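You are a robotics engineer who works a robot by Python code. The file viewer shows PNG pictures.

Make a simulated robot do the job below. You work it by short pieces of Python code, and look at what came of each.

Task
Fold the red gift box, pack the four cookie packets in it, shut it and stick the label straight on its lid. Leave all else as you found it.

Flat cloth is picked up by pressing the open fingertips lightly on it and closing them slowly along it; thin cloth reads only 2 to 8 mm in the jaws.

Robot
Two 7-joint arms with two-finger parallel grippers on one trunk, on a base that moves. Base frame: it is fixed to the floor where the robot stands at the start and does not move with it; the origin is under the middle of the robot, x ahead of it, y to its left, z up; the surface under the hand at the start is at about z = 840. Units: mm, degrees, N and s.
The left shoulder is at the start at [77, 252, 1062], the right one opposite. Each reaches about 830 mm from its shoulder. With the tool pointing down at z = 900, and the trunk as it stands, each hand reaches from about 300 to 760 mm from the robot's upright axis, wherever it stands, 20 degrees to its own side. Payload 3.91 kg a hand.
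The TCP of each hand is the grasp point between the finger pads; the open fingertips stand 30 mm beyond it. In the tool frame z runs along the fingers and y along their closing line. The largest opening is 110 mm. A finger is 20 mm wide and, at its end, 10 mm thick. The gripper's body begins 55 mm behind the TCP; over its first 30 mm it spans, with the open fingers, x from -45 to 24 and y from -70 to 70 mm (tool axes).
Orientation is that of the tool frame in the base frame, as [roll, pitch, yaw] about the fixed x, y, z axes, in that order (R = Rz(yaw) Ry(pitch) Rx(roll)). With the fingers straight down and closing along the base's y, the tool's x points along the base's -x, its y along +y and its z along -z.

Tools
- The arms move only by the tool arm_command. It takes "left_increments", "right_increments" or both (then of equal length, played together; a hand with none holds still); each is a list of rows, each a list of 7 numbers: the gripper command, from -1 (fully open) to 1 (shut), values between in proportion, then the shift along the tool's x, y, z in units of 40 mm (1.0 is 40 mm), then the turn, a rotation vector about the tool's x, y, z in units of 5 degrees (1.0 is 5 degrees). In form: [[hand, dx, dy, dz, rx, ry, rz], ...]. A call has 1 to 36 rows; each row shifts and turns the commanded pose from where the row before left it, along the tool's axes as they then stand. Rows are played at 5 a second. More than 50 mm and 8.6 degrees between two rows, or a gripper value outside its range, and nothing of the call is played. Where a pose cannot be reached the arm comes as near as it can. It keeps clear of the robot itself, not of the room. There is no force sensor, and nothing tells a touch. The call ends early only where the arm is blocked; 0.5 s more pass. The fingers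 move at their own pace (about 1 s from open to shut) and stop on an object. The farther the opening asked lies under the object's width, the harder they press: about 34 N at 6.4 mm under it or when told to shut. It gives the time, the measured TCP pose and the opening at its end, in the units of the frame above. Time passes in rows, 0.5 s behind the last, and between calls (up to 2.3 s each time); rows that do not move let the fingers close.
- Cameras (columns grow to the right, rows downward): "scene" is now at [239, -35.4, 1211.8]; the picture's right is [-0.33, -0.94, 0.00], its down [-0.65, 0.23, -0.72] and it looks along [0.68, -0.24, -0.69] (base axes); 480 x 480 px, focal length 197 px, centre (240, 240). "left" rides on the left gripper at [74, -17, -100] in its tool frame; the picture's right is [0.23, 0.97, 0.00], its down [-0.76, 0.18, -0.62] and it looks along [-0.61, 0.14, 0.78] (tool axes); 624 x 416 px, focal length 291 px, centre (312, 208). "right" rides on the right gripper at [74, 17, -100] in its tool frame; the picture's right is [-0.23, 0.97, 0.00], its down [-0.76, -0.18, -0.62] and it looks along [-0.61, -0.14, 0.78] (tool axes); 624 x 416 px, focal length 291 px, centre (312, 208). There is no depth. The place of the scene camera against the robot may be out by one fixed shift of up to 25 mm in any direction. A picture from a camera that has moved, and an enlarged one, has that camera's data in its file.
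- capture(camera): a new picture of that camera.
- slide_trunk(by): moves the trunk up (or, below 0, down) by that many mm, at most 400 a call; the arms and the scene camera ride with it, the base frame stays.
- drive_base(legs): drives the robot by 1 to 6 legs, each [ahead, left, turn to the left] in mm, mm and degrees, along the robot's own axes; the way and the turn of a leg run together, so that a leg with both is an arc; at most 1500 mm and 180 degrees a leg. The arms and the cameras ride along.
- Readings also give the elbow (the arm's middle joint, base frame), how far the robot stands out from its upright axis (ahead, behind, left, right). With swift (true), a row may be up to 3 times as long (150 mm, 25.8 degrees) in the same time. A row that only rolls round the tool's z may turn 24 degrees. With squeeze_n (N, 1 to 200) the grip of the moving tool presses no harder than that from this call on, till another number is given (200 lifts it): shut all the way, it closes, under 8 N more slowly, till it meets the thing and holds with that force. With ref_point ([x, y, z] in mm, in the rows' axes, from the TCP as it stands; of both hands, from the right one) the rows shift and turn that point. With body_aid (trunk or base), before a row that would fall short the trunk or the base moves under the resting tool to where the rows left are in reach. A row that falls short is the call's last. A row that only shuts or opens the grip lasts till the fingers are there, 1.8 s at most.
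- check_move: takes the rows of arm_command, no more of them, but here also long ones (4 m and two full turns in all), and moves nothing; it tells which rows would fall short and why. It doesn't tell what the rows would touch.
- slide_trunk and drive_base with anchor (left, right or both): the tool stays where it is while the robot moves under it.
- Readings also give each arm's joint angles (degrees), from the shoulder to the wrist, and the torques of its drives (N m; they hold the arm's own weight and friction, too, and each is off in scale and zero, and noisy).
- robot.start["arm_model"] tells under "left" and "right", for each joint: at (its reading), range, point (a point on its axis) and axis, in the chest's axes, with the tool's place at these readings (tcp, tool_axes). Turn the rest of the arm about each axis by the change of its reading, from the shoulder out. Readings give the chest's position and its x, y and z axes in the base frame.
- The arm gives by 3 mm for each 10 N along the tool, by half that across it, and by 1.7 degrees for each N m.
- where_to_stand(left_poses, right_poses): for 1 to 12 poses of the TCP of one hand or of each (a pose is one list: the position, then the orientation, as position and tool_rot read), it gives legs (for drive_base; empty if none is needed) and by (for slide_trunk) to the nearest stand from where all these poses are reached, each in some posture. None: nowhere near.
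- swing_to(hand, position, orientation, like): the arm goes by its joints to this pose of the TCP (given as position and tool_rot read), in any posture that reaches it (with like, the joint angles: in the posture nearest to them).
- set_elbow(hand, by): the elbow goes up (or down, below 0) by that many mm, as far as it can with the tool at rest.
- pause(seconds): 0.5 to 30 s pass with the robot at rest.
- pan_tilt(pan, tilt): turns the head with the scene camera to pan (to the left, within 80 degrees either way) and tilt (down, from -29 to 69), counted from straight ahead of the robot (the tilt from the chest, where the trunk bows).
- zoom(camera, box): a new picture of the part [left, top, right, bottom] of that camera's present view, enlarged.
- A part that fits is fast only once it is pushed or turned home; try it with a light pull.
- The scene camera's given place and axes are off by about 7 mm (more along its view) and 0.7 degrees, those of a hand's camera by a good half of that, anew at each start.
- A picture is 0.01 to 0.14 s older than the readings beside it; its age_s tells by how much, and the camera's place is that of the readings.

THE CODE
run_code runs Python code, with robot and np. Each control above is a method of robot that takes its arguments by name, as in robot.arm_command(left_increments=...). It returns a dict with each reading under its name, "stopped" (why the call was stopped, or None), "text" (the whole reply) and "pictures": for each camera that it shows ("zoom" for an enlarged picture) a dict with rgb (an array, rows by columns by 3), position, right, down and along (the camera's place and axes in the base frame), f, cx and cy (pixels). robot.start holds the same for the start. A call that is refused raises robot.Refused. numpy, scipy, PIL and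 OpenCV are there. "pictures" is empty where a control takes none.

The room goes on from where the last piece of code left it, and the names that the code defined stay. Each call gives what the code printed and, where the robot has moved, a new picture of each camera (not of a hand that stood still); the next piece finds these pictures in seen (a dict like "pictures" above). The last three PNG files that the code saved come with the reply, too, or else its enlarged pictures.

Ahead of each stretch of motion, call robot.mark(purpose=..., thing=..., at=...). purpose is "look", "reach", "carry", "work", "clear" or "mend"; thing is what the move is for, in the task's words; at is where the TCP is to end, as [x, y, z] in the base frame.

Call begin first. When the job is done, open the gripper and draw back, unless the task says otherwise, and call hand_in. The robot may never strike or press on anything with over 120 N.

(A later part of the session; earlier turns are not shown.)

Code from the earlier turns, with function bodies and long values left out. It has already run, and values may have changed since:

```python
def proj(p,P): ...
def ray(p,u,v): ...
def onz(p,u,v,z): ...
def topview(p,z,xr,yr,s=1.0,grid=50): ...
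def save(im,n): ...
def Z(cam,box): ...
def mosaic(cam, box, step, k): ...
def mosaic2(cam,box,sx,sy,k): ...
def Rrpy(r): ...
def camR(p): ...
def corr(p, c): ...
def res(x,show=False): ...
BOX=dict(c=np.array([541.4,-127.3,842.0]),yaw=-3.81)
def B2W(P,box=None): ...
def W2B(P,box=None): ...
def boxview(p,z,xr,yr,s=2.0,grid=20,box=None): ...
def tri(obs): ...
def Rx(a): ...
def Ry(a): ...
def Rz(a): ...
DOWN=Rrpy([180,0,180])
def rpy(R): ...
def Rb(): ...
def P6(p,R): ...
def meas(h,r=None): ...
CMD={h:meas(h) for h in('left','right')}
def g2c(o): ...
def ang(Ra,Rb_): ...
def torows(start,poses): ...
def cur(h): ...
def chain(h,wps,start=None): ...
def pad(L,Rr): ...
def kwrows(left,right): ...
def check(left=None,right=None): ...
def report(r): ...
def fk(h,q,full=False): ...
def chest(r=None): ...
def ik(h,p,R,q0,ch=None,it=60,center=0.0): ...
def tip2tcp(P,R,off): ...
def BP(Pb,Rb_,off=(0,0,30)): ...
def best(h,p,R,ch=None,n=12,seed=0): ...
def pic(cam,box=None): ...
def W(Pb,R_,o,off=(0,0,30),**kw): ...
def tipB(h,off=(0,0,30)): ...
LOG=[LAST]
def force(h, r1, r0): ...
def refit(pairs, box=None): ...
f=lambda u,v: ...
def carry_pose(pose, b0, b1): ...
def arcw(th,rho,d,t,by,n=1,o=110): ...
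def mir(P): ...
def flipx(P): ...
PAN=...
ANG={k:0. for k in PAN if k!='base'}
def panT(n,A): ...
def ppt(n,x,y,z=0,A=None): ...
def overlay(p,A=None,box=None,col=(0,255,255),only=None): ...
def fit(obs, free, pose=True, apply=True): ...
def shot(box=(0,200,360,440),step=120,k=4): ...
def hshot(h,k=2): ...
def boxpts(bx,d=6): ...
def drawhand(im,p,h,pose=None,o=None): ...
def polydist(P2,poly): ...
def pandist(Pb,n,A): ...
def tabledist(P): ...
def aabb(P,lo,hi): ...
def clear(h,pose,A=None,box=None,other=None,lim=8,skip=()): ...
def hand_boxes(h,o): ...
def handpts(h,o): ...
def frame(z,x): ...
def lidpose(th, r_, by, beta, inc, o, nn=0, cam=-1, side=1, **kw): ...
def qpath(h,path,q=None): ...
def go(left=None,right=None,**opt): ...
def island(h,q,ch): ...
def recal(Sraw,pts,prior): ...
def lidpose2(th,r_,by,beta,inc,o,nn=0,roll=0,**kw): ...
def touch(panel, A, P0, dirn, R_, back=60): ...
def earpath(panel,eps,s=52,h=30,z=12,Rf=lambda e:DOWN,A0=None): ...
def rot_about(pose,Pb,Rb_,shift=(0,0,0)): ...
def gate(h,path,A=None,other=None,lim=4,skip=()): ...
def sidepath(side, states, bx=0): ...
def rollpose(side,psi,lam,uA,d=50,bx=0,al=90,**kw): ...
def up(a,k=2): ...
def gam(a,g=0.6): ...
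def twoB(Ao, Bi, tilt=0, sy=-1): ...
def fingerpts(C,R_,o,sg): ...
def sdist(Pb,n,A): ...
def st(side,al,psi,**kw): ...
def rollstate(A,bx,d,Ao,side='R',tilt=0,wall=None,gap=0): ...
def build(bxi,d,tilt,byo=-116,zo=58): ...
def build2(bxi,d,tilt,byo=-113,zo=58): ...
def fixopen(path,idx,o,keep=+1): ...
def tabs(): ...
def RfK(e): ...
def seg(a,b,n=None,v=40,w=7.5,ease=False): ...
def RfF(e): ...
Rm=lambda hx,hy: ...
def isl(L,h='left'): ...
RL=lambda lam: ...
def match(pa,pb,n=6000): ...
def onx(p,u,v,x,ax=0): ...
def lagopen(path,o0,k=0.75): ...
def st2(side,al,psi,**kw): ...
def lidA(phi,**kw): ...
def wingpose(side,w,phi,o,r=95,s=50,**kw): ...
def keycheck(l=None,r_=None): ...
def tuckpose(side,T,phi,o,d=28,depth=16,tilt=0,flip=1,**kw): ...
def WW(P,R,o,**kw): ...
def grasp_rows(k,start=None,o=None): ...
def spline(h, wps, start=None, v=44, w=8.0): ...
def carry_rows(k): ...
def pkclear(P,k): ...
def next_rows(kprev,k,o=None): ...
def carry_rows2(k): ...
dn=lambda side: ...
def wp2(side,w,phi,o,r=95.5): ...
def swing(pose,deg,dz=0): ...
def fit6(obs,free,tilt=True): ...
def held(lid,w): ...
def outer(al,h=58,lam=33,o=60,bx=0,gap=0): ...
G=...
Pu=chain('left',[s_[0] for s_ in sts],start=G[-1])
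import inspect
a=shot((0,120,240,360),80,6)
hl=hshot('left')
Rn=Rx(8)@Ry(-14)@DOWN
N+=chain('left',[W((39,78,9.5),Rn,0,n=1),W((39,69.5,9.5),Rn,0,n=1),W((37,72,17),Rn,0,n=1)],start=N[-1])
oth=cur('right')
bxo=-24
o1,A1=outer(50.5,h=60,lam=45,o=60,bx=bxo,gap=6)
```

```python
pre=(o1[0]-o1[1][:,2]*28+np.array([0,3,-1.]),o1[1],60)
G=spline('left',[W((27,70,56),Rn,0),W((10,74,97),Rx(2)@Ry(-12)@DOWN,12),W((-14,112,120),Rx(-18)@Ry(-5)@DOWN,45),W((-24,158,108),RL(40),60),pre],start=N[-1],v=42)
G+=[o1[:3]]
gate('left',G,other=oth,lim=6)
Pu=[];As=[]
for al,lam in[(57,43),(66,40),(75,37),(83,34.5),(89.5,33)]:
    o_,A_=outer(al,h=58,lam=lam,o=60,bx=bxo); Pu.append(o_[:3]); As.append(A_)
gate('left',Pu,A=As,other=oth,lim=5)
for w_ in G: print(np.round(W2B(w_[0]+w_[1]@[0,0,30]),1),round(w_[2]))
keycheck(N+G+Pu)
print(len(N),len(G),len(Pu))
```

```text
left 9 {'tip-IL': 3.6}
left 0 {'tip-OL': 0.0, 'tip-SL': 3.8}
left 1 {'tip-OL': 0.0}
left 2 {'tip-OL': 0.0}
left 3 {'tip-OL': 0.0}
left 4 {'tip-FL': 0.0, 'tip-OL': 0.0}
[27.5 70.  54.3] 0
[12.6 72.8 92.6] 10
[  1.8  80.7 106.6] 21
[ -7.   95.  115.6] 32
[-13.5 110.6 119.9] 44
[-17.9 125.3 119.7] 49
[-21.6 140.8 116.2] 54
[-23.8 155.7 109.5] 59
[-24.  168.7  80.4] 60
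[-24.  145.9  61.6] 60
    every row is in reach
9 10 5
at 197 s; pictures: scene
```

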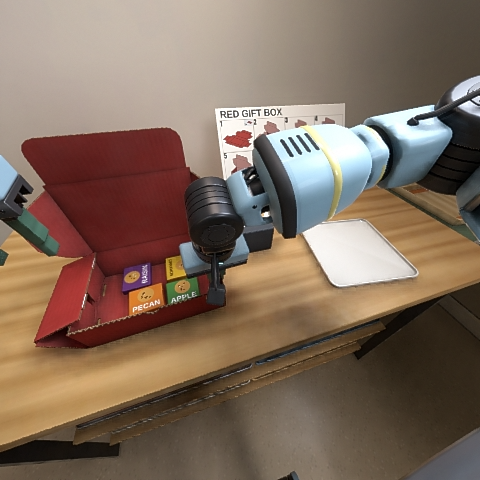

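```python
robot.mark(purpose='mend',thing='raisin cookie packet (out of the way of the left side wall)',at=[float(v) for v in N[-2][0]])
r=go(N)
print(r['stopped'],tipB('left'),tipB('right'))
a=shot((0,120,240,360),80,6); save(overlay(a),'a.png')
hl=hshot('left'); save(overlay(hl),'b.png')
```

```text
STOPPED stopped in row 7 (left hand): the arm was blocked; the commanded pose is now the measured one f: [240.0, -100.0]
trunk travel left (down, up): [-326.0, 189.0]
robot x, y, heading: [-0.7, -299.5, -0.2]
stands out: [566.0, 312.0, 436.0, 425.0]
chest position: [58.9, -302.4, 1074.1]
chest axes: [[0.8471, -0.001, -0.5314], [0.0017, 1.0, 0.0007], [0.5314, -0.0015, 0.8471]]
head pan, tilt: [-19.4, 43.7]
stopped in row 7 (left hand): the arm was blocked; the commanded pose is now the measured one
left B [18.4 67.2 92. ] meas-cmd [-11.3  -0.7  46.2] rot [ 0.6 -0.8 -0.5] open 32.0 q [143.3, 25.4, -107.3, 102.5, 90.4, -82.6, 73.8]
right B [ -19.3 -115.8   40. ] meas-cmd [ 1.   5.4 -0.1] rot [ 0.1 -0.  -1.3] open 8.8 q [140.1, 23.0, -110.2, 109.0, 87.4, -71.5, 86.9]
t 198.4 stopped stopped in row 7 (left hand): the arm was blocked; the commanded pose is now the measured one chest [58.9, -302.4, 1074.1]
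stopped in row 7 (left hand): the arm was blocked; the commanded pose is now the measured one [26.1 71.5 63.3] [ -12.  -115.9   10.9]
at 198 s; pictures: scene, left, a.png, b.png
```

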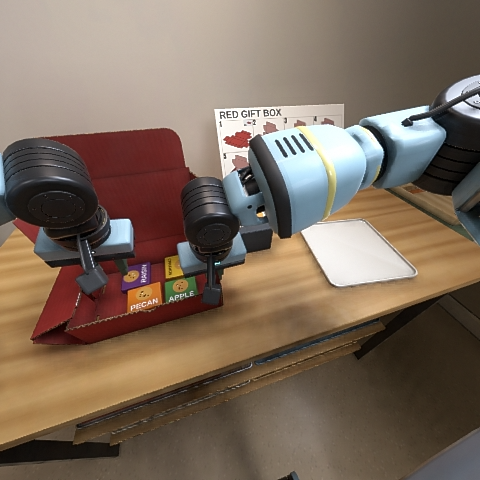

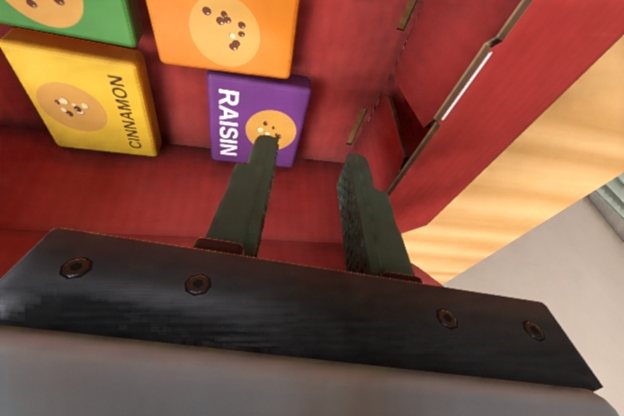

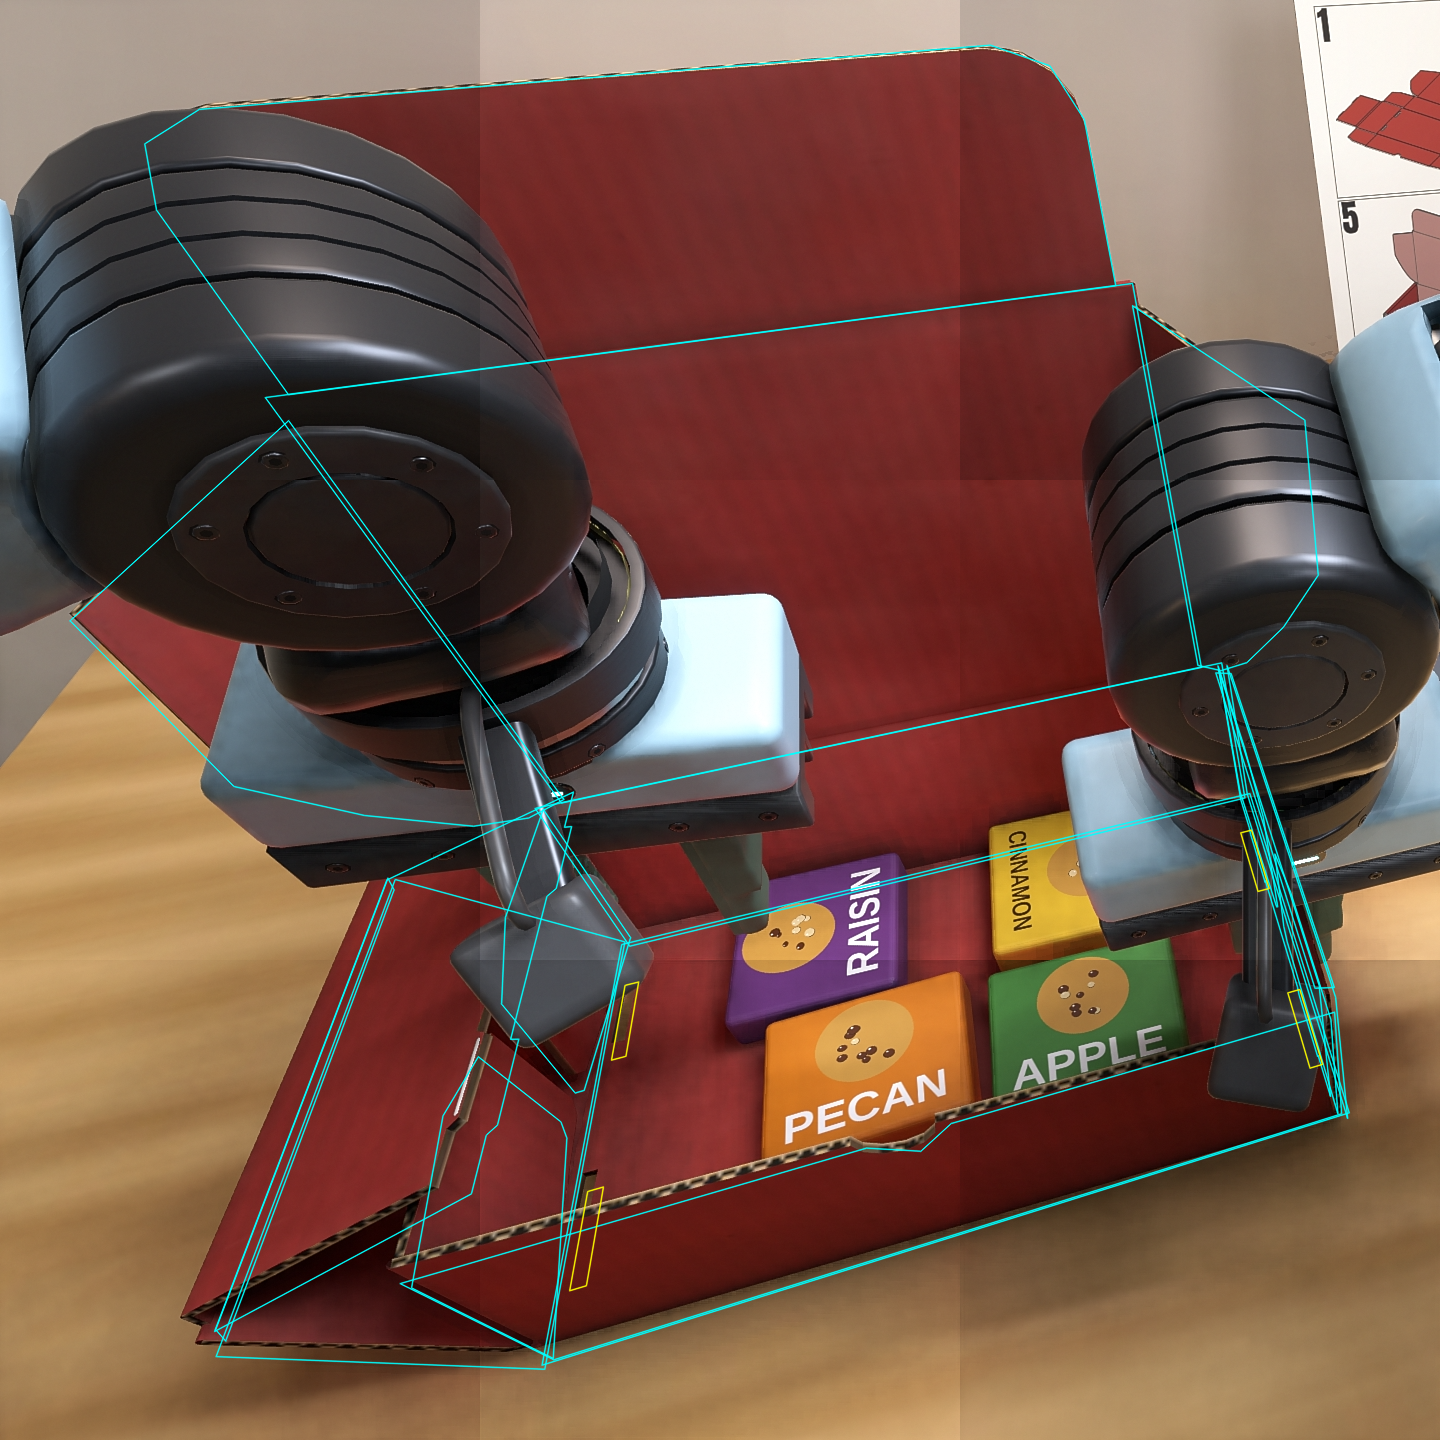

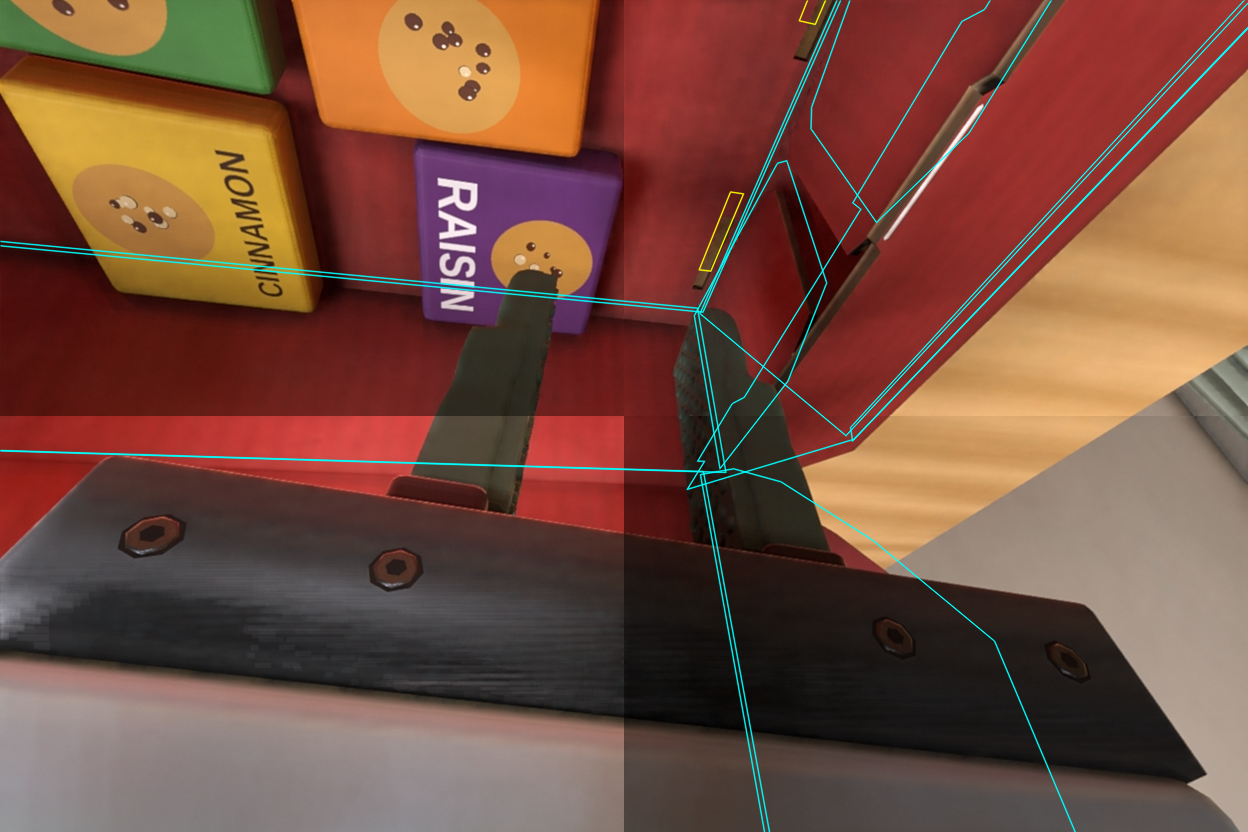

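```python
for L_ in LOG[-14:]:
    print(L_['clock'],L_['left_opening'],L_['right_opening'],L_['stopped'],[k for k in L_ if 'squee' in k or 'grip' in k], L_['text'].split('clock:')[0].strip()[:200])
print([round(w_[2],1) for w_ in N])
c_=robot.capture(camera='left'); print(c_['text'][:600])
```

```text
149.4 21.7 65.3 None [] 
154.8 21.7 57.3 None [] 
158.4 21.7 56.9 None [] 
164.7 21.7 56.9 None [] 
168.4 21.7 56.9 None [] 
174.1 21.7 64.8 None [] 
177.8 21.7 64.8 None [] 
181.8 23.6 25.8 None [] 
186.5 2.6 2.5 None [] 
188.5 2.7 3.2 None [] 
190.7 49.8 2.6 None [] 
194.1 49.8 35.5 None [] 
196.7 49.8 8.8 None [] 
198.4 32.0 8.8 stopped in row 7 (left hand): the arm was blocked; the commanded pose is now the measured one [] 
[30.7, 11.5, 3.3, 0.0, 0.0, 0.0, 0.0, 0.0, 0.0]
taken
at 198 s; pictures: none, as the robot has not moved
```

```python
save(a['rgb'][960:1440,100:700].repeat(2,0).repeat(2,1),'a.png')
save(a['rgb'][960:1440,840:1440].repeat(2,0).repeat(2,1),'b.png')
save(hl['rgb'],'c.png')
```

```text
at 198 s; pictures: a.png, b.png, c.png
```

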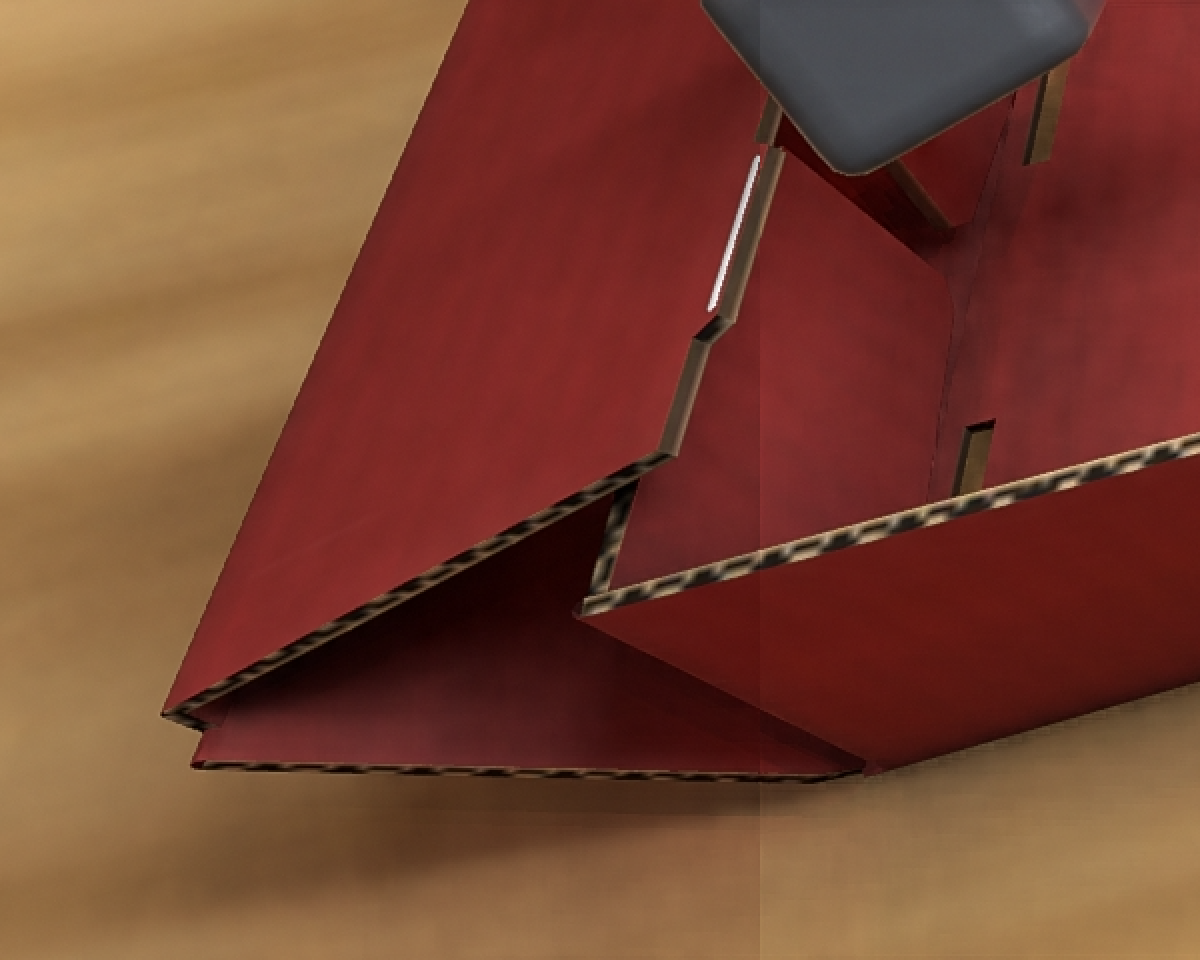

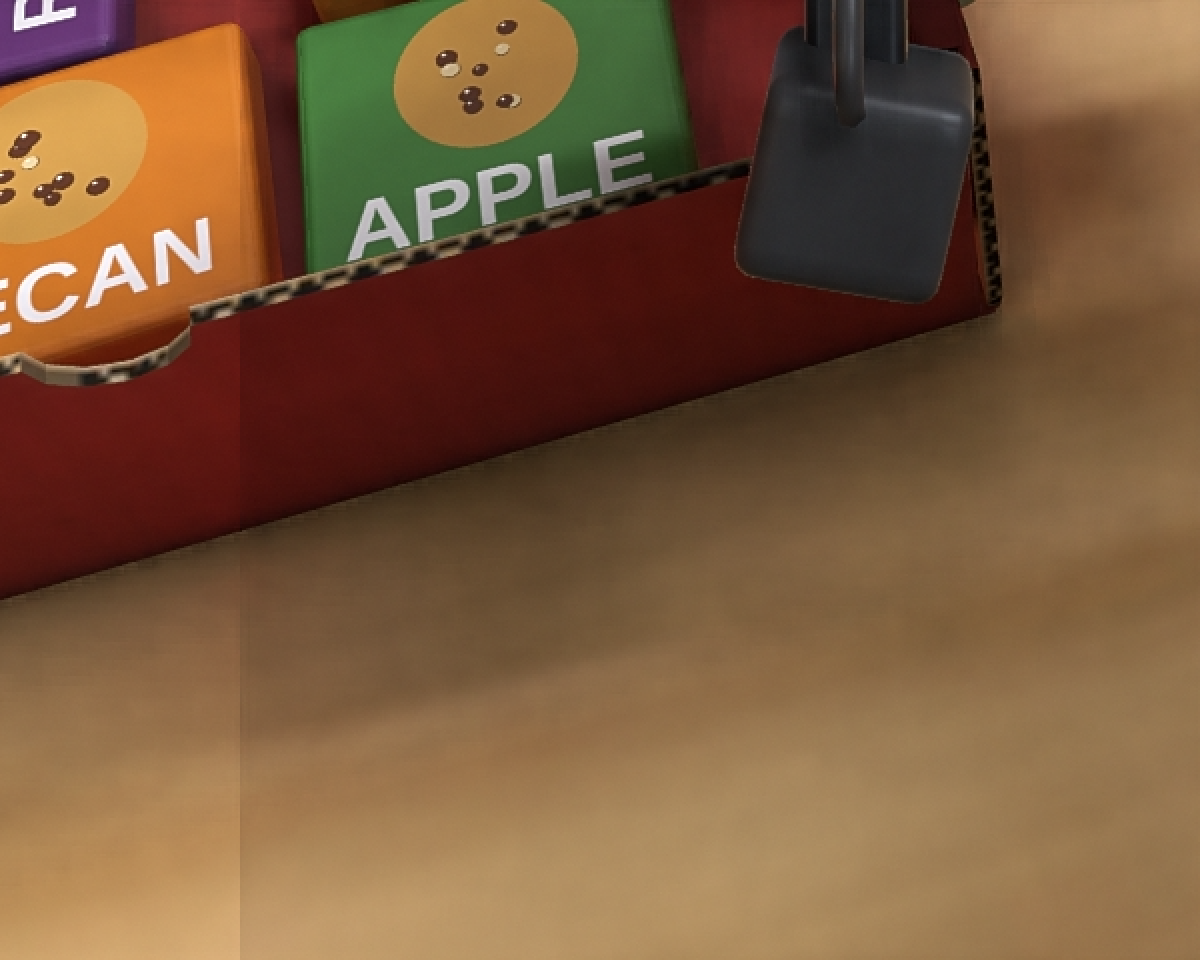

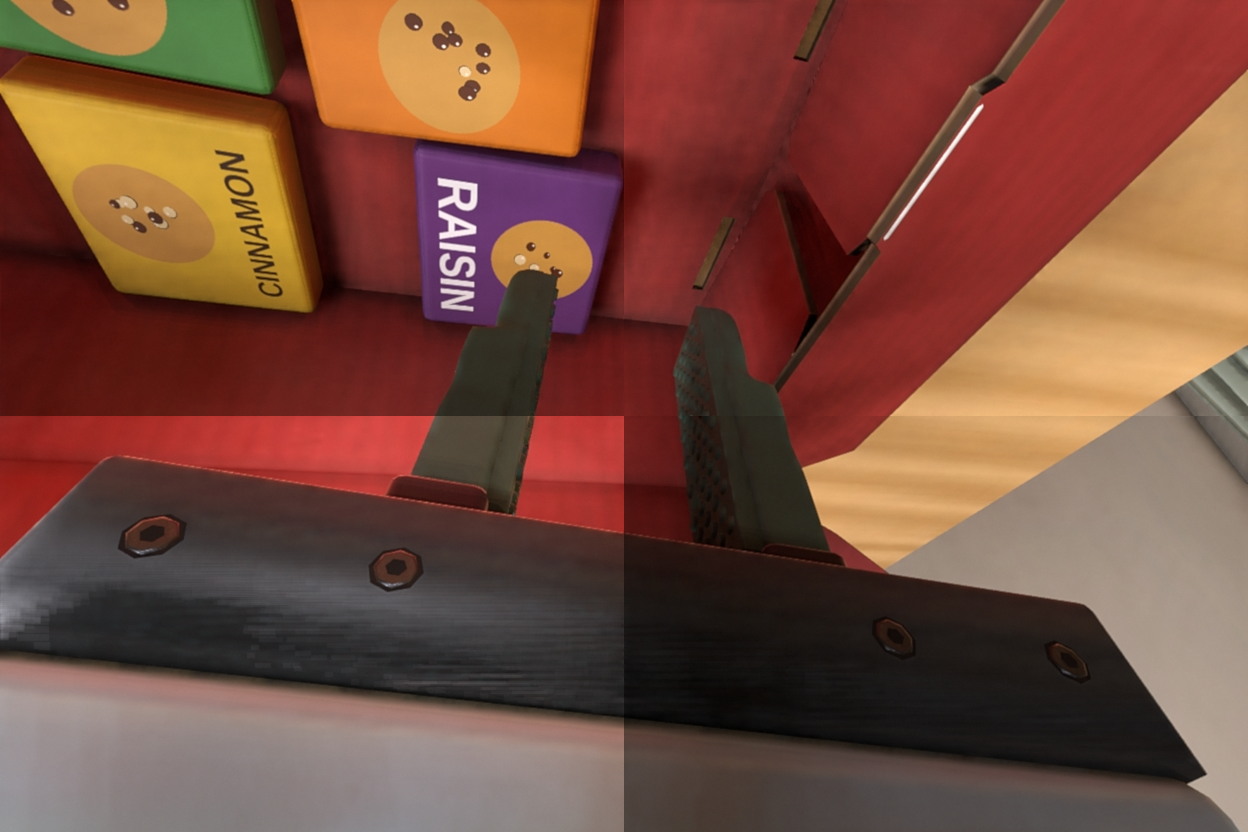

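```python
obs=[(a,'base',25.2,119.1,611.5,1042.5),(a,'base',25.2,114.5,625,1040.5),(a,'base',-25.2,119.1,582.5,1173),(a,'base',-25.2,114.5,597.5,1170),
(hl,'base',25.2,114.5,724,218),(hl,'base',25.2,119.1,735,219),(hl,'base',58.1,114.5,693,288),(hl,'base',58.1,119.1,703,289),(hl,'base',-25.2,114.5,794,58),(hl,'base',-25.2,119.1,806,60),
(a,'F',-151.8,120.5,391,1268,-2.7),(a,'F',-151.8,-11,935.5,1121,-2.7),(a,'OL',-80.3,196.8,196,1343,-2.7),(a,'IL',-73.1,274.1,430,1186,-2.7),(a,'IL',-76,203,181,1317,-2.7),(hl,'IL',28,277,975,88,0)]
fit(obs,['F','OL','SL','IL'])
print(BOX,tipB('left'),tipB('right'))
save(overlay(a),'a.png'); save(overlay(hl),'b.png')
for nm,uv in [('raisin FL',(619,168)),('raisin BL',(584,333)),('raisin FR',(418,150)),('raisin BR',(424,318)),('pecan BL',(580,155)),('pecan BR',(322,122))]:
    print(nm,np.round(W2B(onz(hl,*uv,842.3+17)),1))
```

```text
dpose [ 0.8  0.5 -0.5] {'F': 88.2, 'OL': 32.7, 'SL': -45.0, 'IL': 174.0} res mm [ 4.7  4.2  4.5  4.1  6.9  6.6  5.4  5.3  7.5  7.2  1.6  2.9 14.1 18.3 17.8 69.5]
{'c': array([ 520.77, -253.76,  842.3 ]), 'yaw': np.float64(-0.5365732533439243)} [24.6 71.2 63.3] [ -11.7 -116.6   10.9]
raisin FL [11.  72.5 17. ]
raisin BL [77.5 73.7 17. ]
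raisin FR [14.8 19.3 17. ]
raisin BR [77.1 17.7 17. ]
pecan BL [ 9.1 61.2 17. ]
pecan BR [11.2 -3.1 17. ]
at 198 s; pictures: a.png, b.png
```

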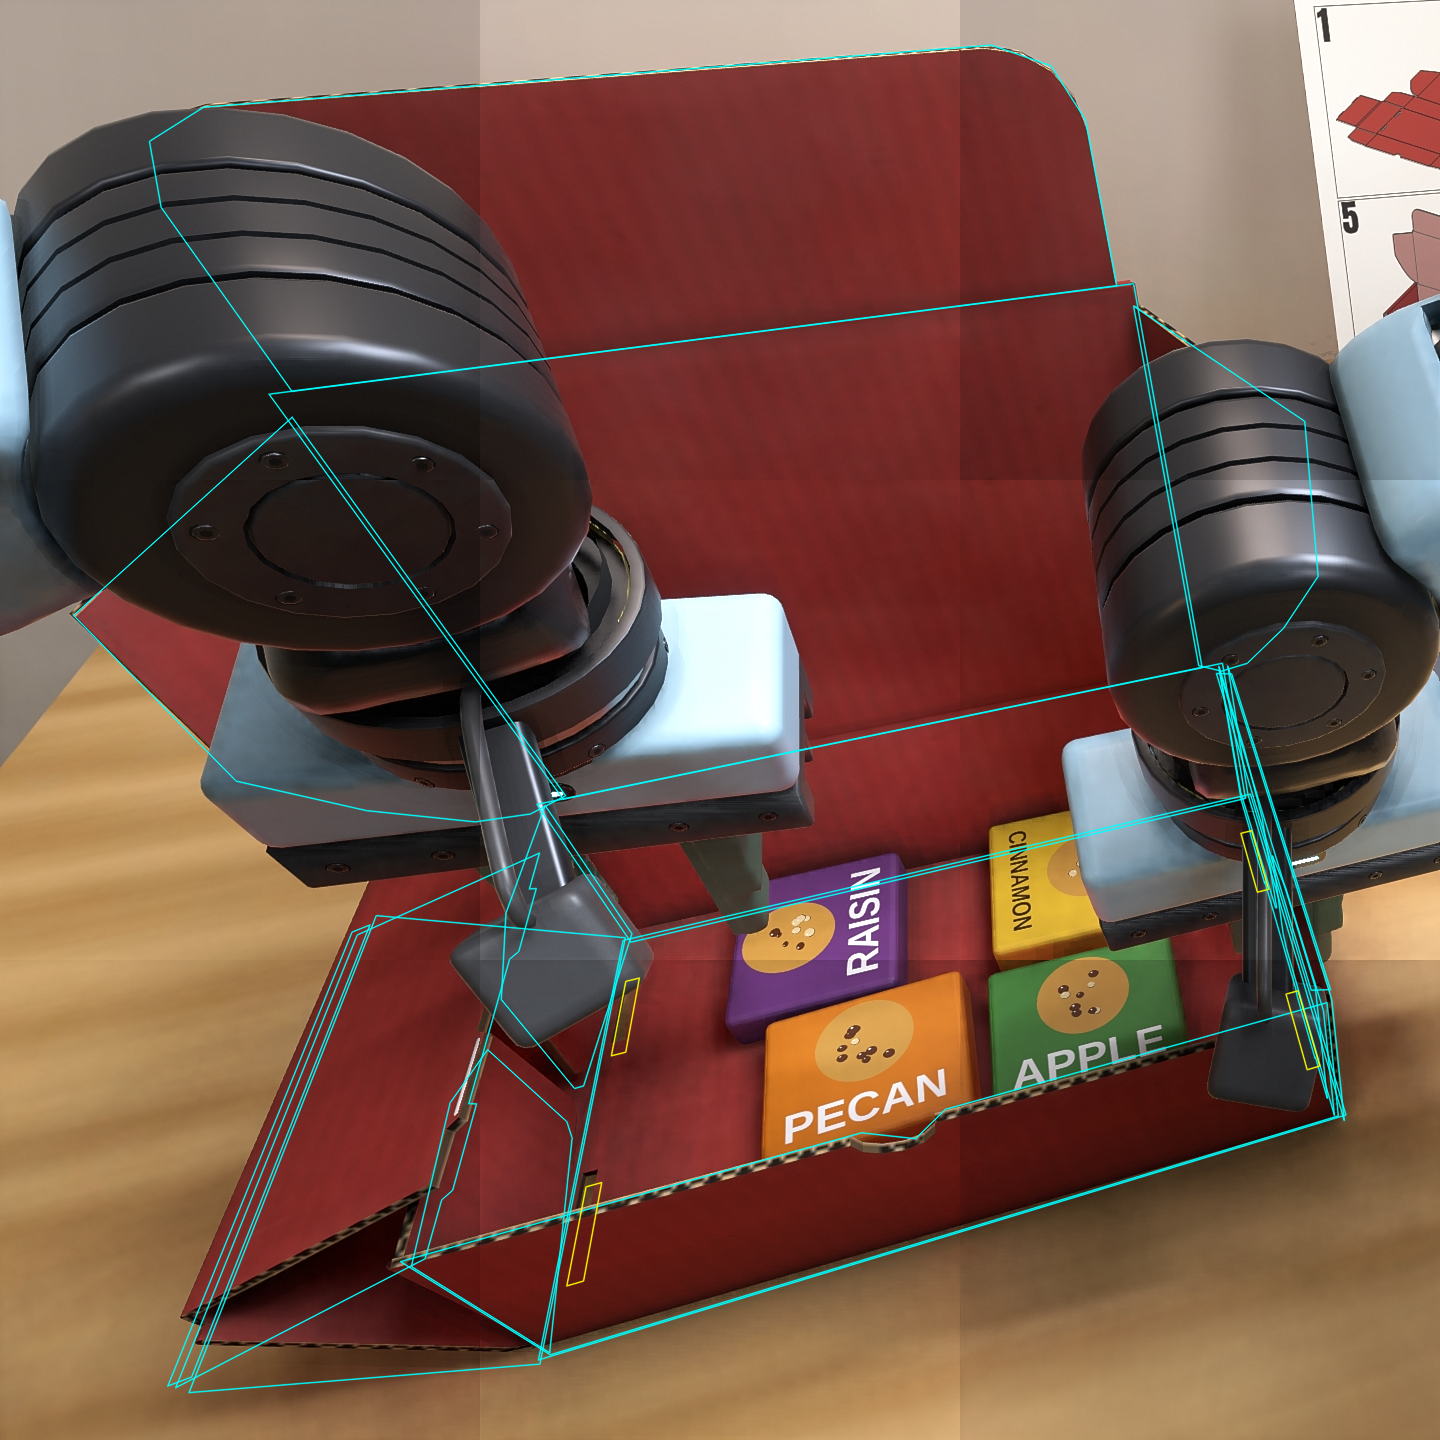

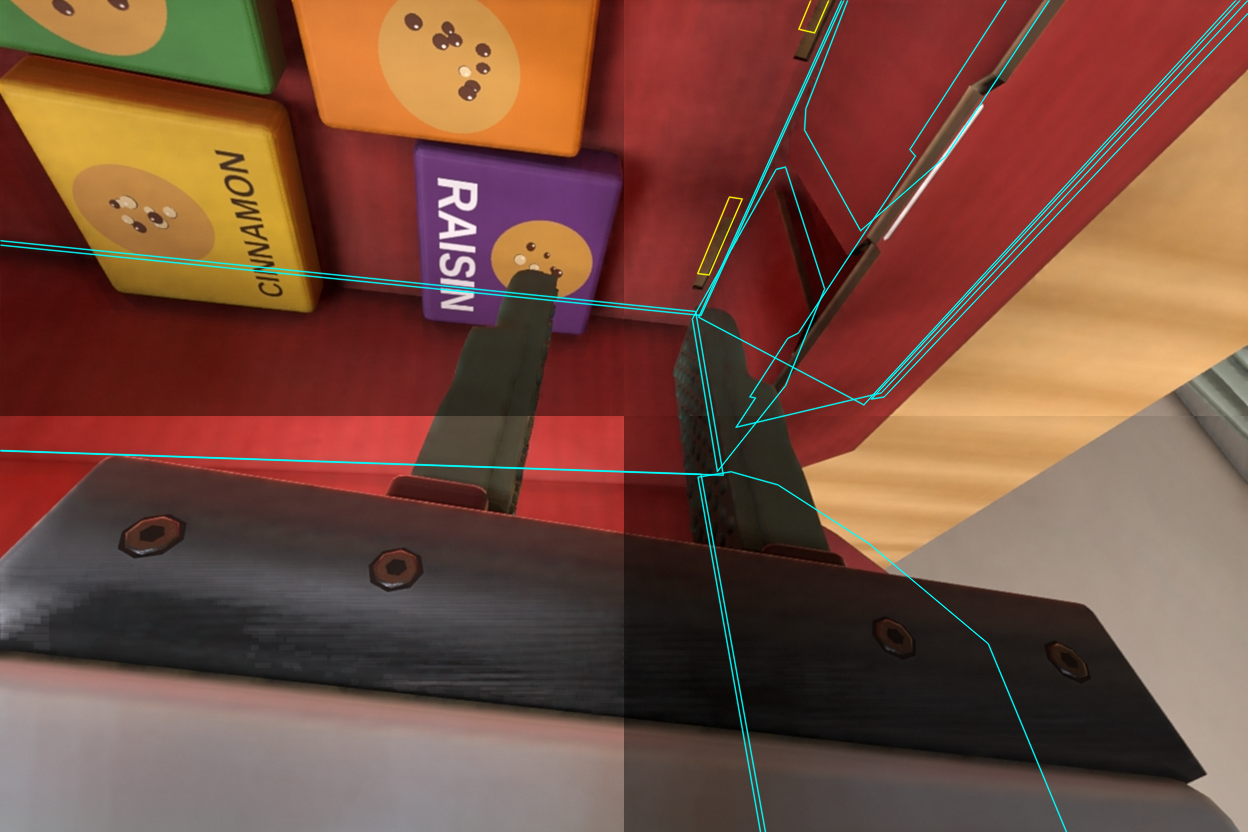

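```python
ANG.update(OL=48,SL=52,IL=60,F=85)
obs[-1]=(hl,'IL',-55,277,975,88,0)
fit(obs,['F','OL','SL','IL'])
print(BOX,tipB('left'),tipB('right'))
save(overlay(a),'a.png'); save(overlay(hl),'b.png')
for nm,uv in [('raisin FL',(619,168)),('raisin BL',(584,333)),('raisin FR',(418,150)),('raisin BR',(424,318)),('pecan BL',(580,155)),('pecan BR',(322,122))]:
    print(nm,np.round(W2B(onz(hl,*uv,842.3+17)),1))
```

```text
dpose [ 4.8  1.3 -0.9] {'F': 84.7, 'OL': 43.5, 'SL': 46.8, 'IL': 70.1} res mm [0.6 1.1 1.  1.4 1.3 0.9 0.4 0.6 0.2 0.7 0.6 0.1 0.5 0.4 0.7 0.8]
{'c': array([ 525.58, -252.46,  842.3 ]), 'yaw': np.float64(-1.4177331382625598)} [18.8 70.1 63.3] [ -14.7 -118.2   10.9]
raisin FL [ 5.1 71.2 17. ]
raisin BL [71.6 73.5 17. ]
raisin FR [ 9.7 18.1 17. ]
raisin BR [72.  17.4 17. ]
pecan BL [ 3.3 59.9 17. ]
pecan BR [ 6.4 -4.4 17. ]
at 198 s; pictures: a.png, b.png
```

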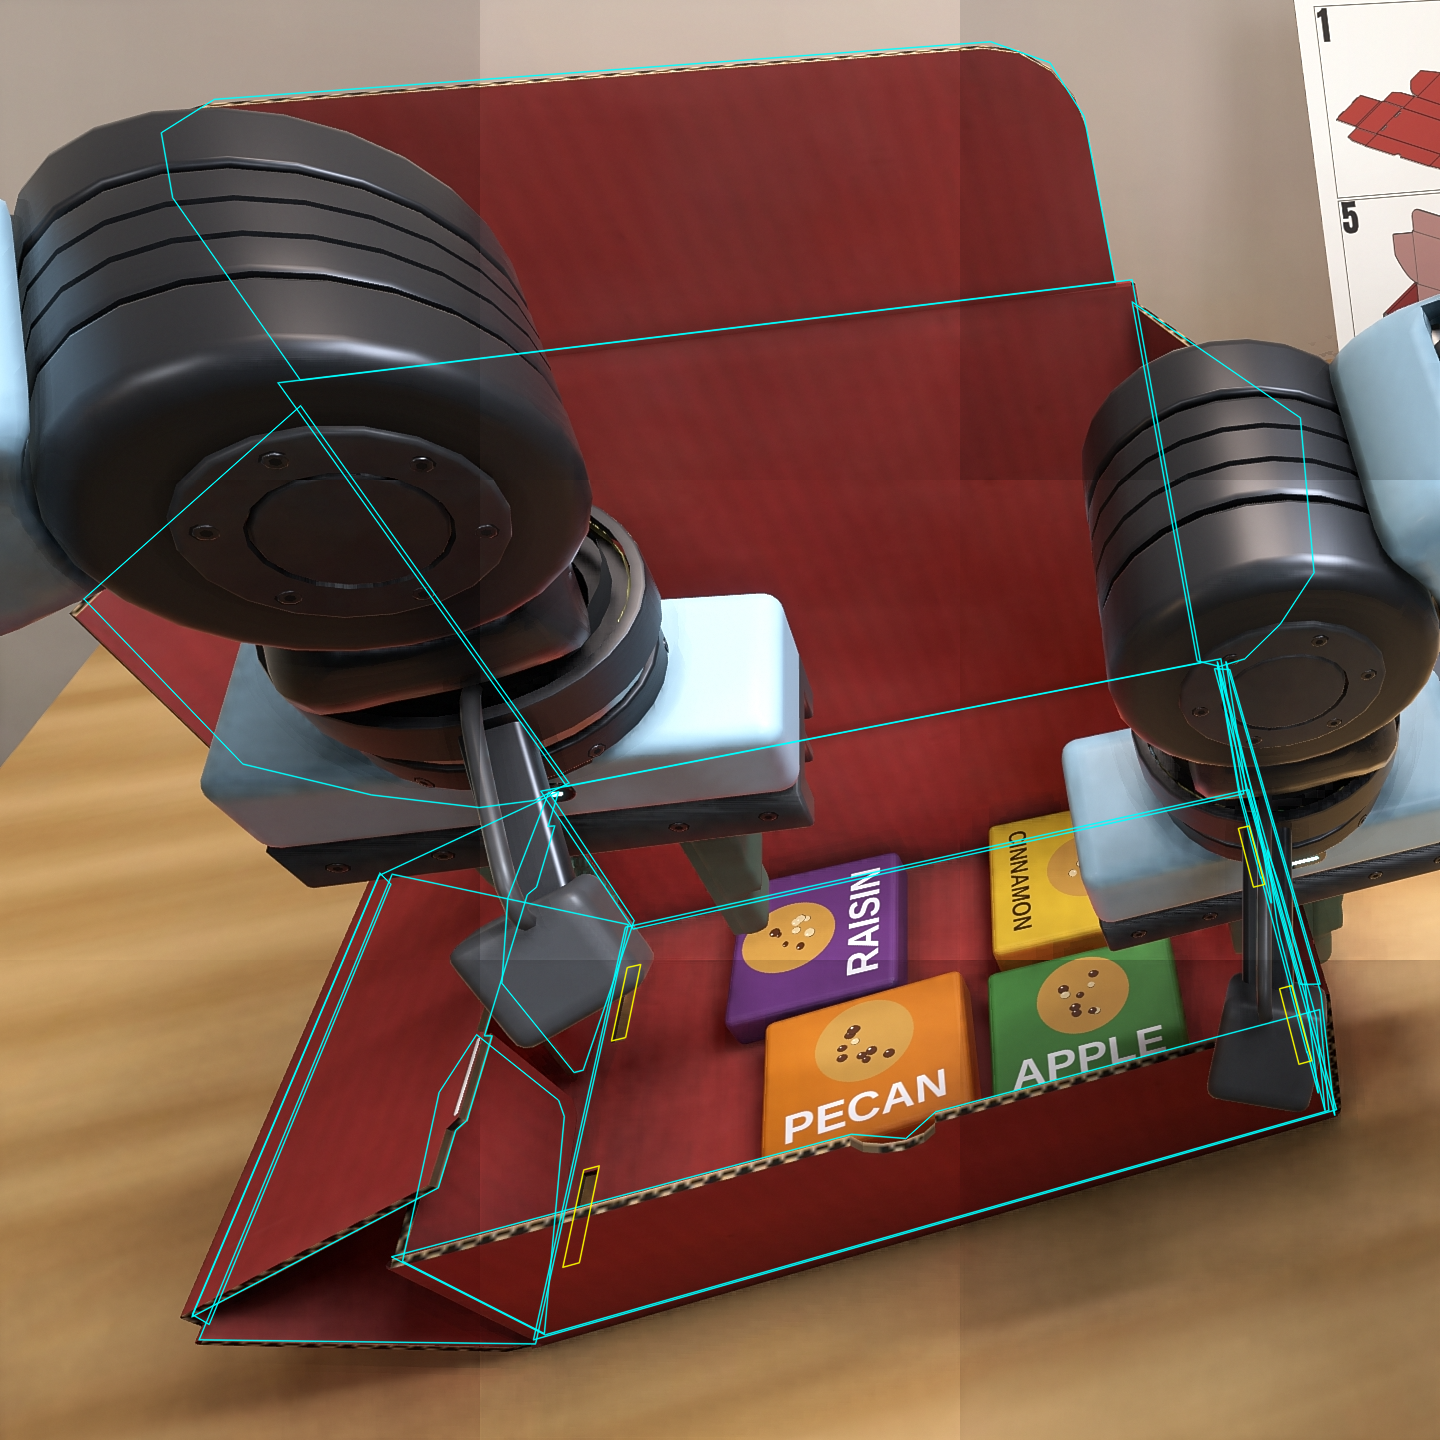

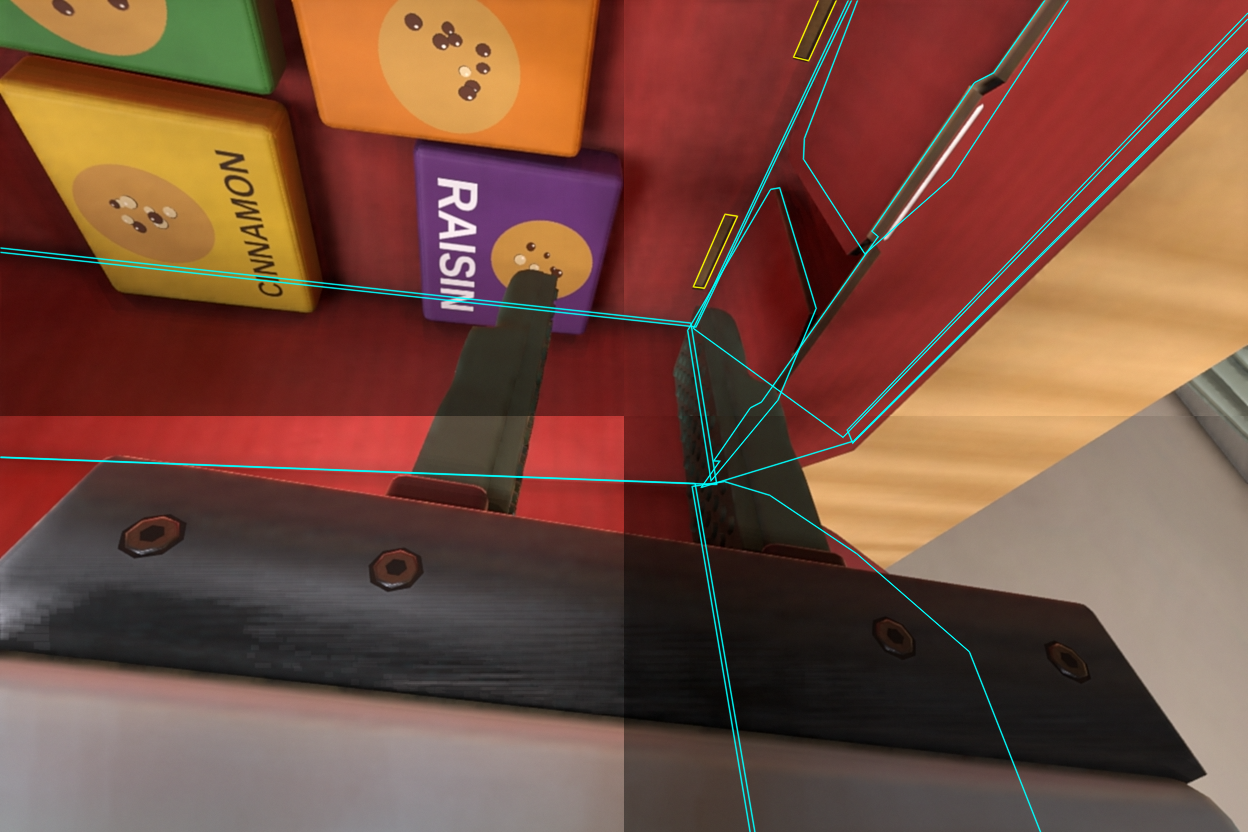

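```python
BOX['c'][1]+=0.7
robot.mark(purpose='mend',thing='raisin cookie packet (out of the way of the left side wall)',at=[float(v) for v in W((38,69.5,9.5),Rn,0)[0]])
p_,R_=CMD['left']
r=go([(p_,R_,0.)],squeeze_n=200)
if r['left_opening']<3:
    N=chain('left',[W((29,80,40),Rn,0,n=1),W((38,86,10),Rn,0,n=1),W((38,78,9.5),Rn,0,n=1),W((38,69.5,9.5),Rn,0,n=1),W((36,72,17),Rn,0,n=1)])
    if gate('left',N,other=cur('right'),lim=3):
        r=go(N); print(tipB('left'),tipB('right'))
a=shot((0,120,240,360),80,6); save(overlay(a),'a.png')
hl=hshot('left'); save(overlay(hl),'b.png')
```

```text
left B [11.5 65.5 94.8] meas-cmd [0.3 0.5 2.8] rot [-0.1  0.  -0. ] open 0.2 q [143.5, 25.4, -107.2, 102.5, 90.5, -82.7, 73.8]
right B [ -21.5 -119.8   40.5] meas-cmd [ 0.4 -0.9  0.5] rot [ 0.   0.1 -0. ] open 8.8 q [140.2, 23.0, -110.1, 109.1, 87.5, -71.5, 86.9]
t 199.2 stopped None chest [59.3, -299.6, 1073.9]
left B [30.5 69.8 46.9] meas-cmd [1.8 1.9 1.1] rot [-0.2  0.1 -0.2] open 0.2 q [138.1, 24.9, -109.0, 99.0, 86.6, -78.6, 71.3]
right B [ -21.7 -119.7   40.5] meas-cmd [ 0.2 -0.8  0.5] rot [-0.1  0.1 -0. ] open 8.8 q [140.2, 23.1, -110.1, 109.1, 87.5, -71.5, 86.9]
t 200.7 stopped None chest [59.4, -299.6, 1073.7]
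[37.7 73.7 18. ] [ -14.5 -119.7   11.4]
at 201 s; pictures: scene, left, a.png, b.png
```

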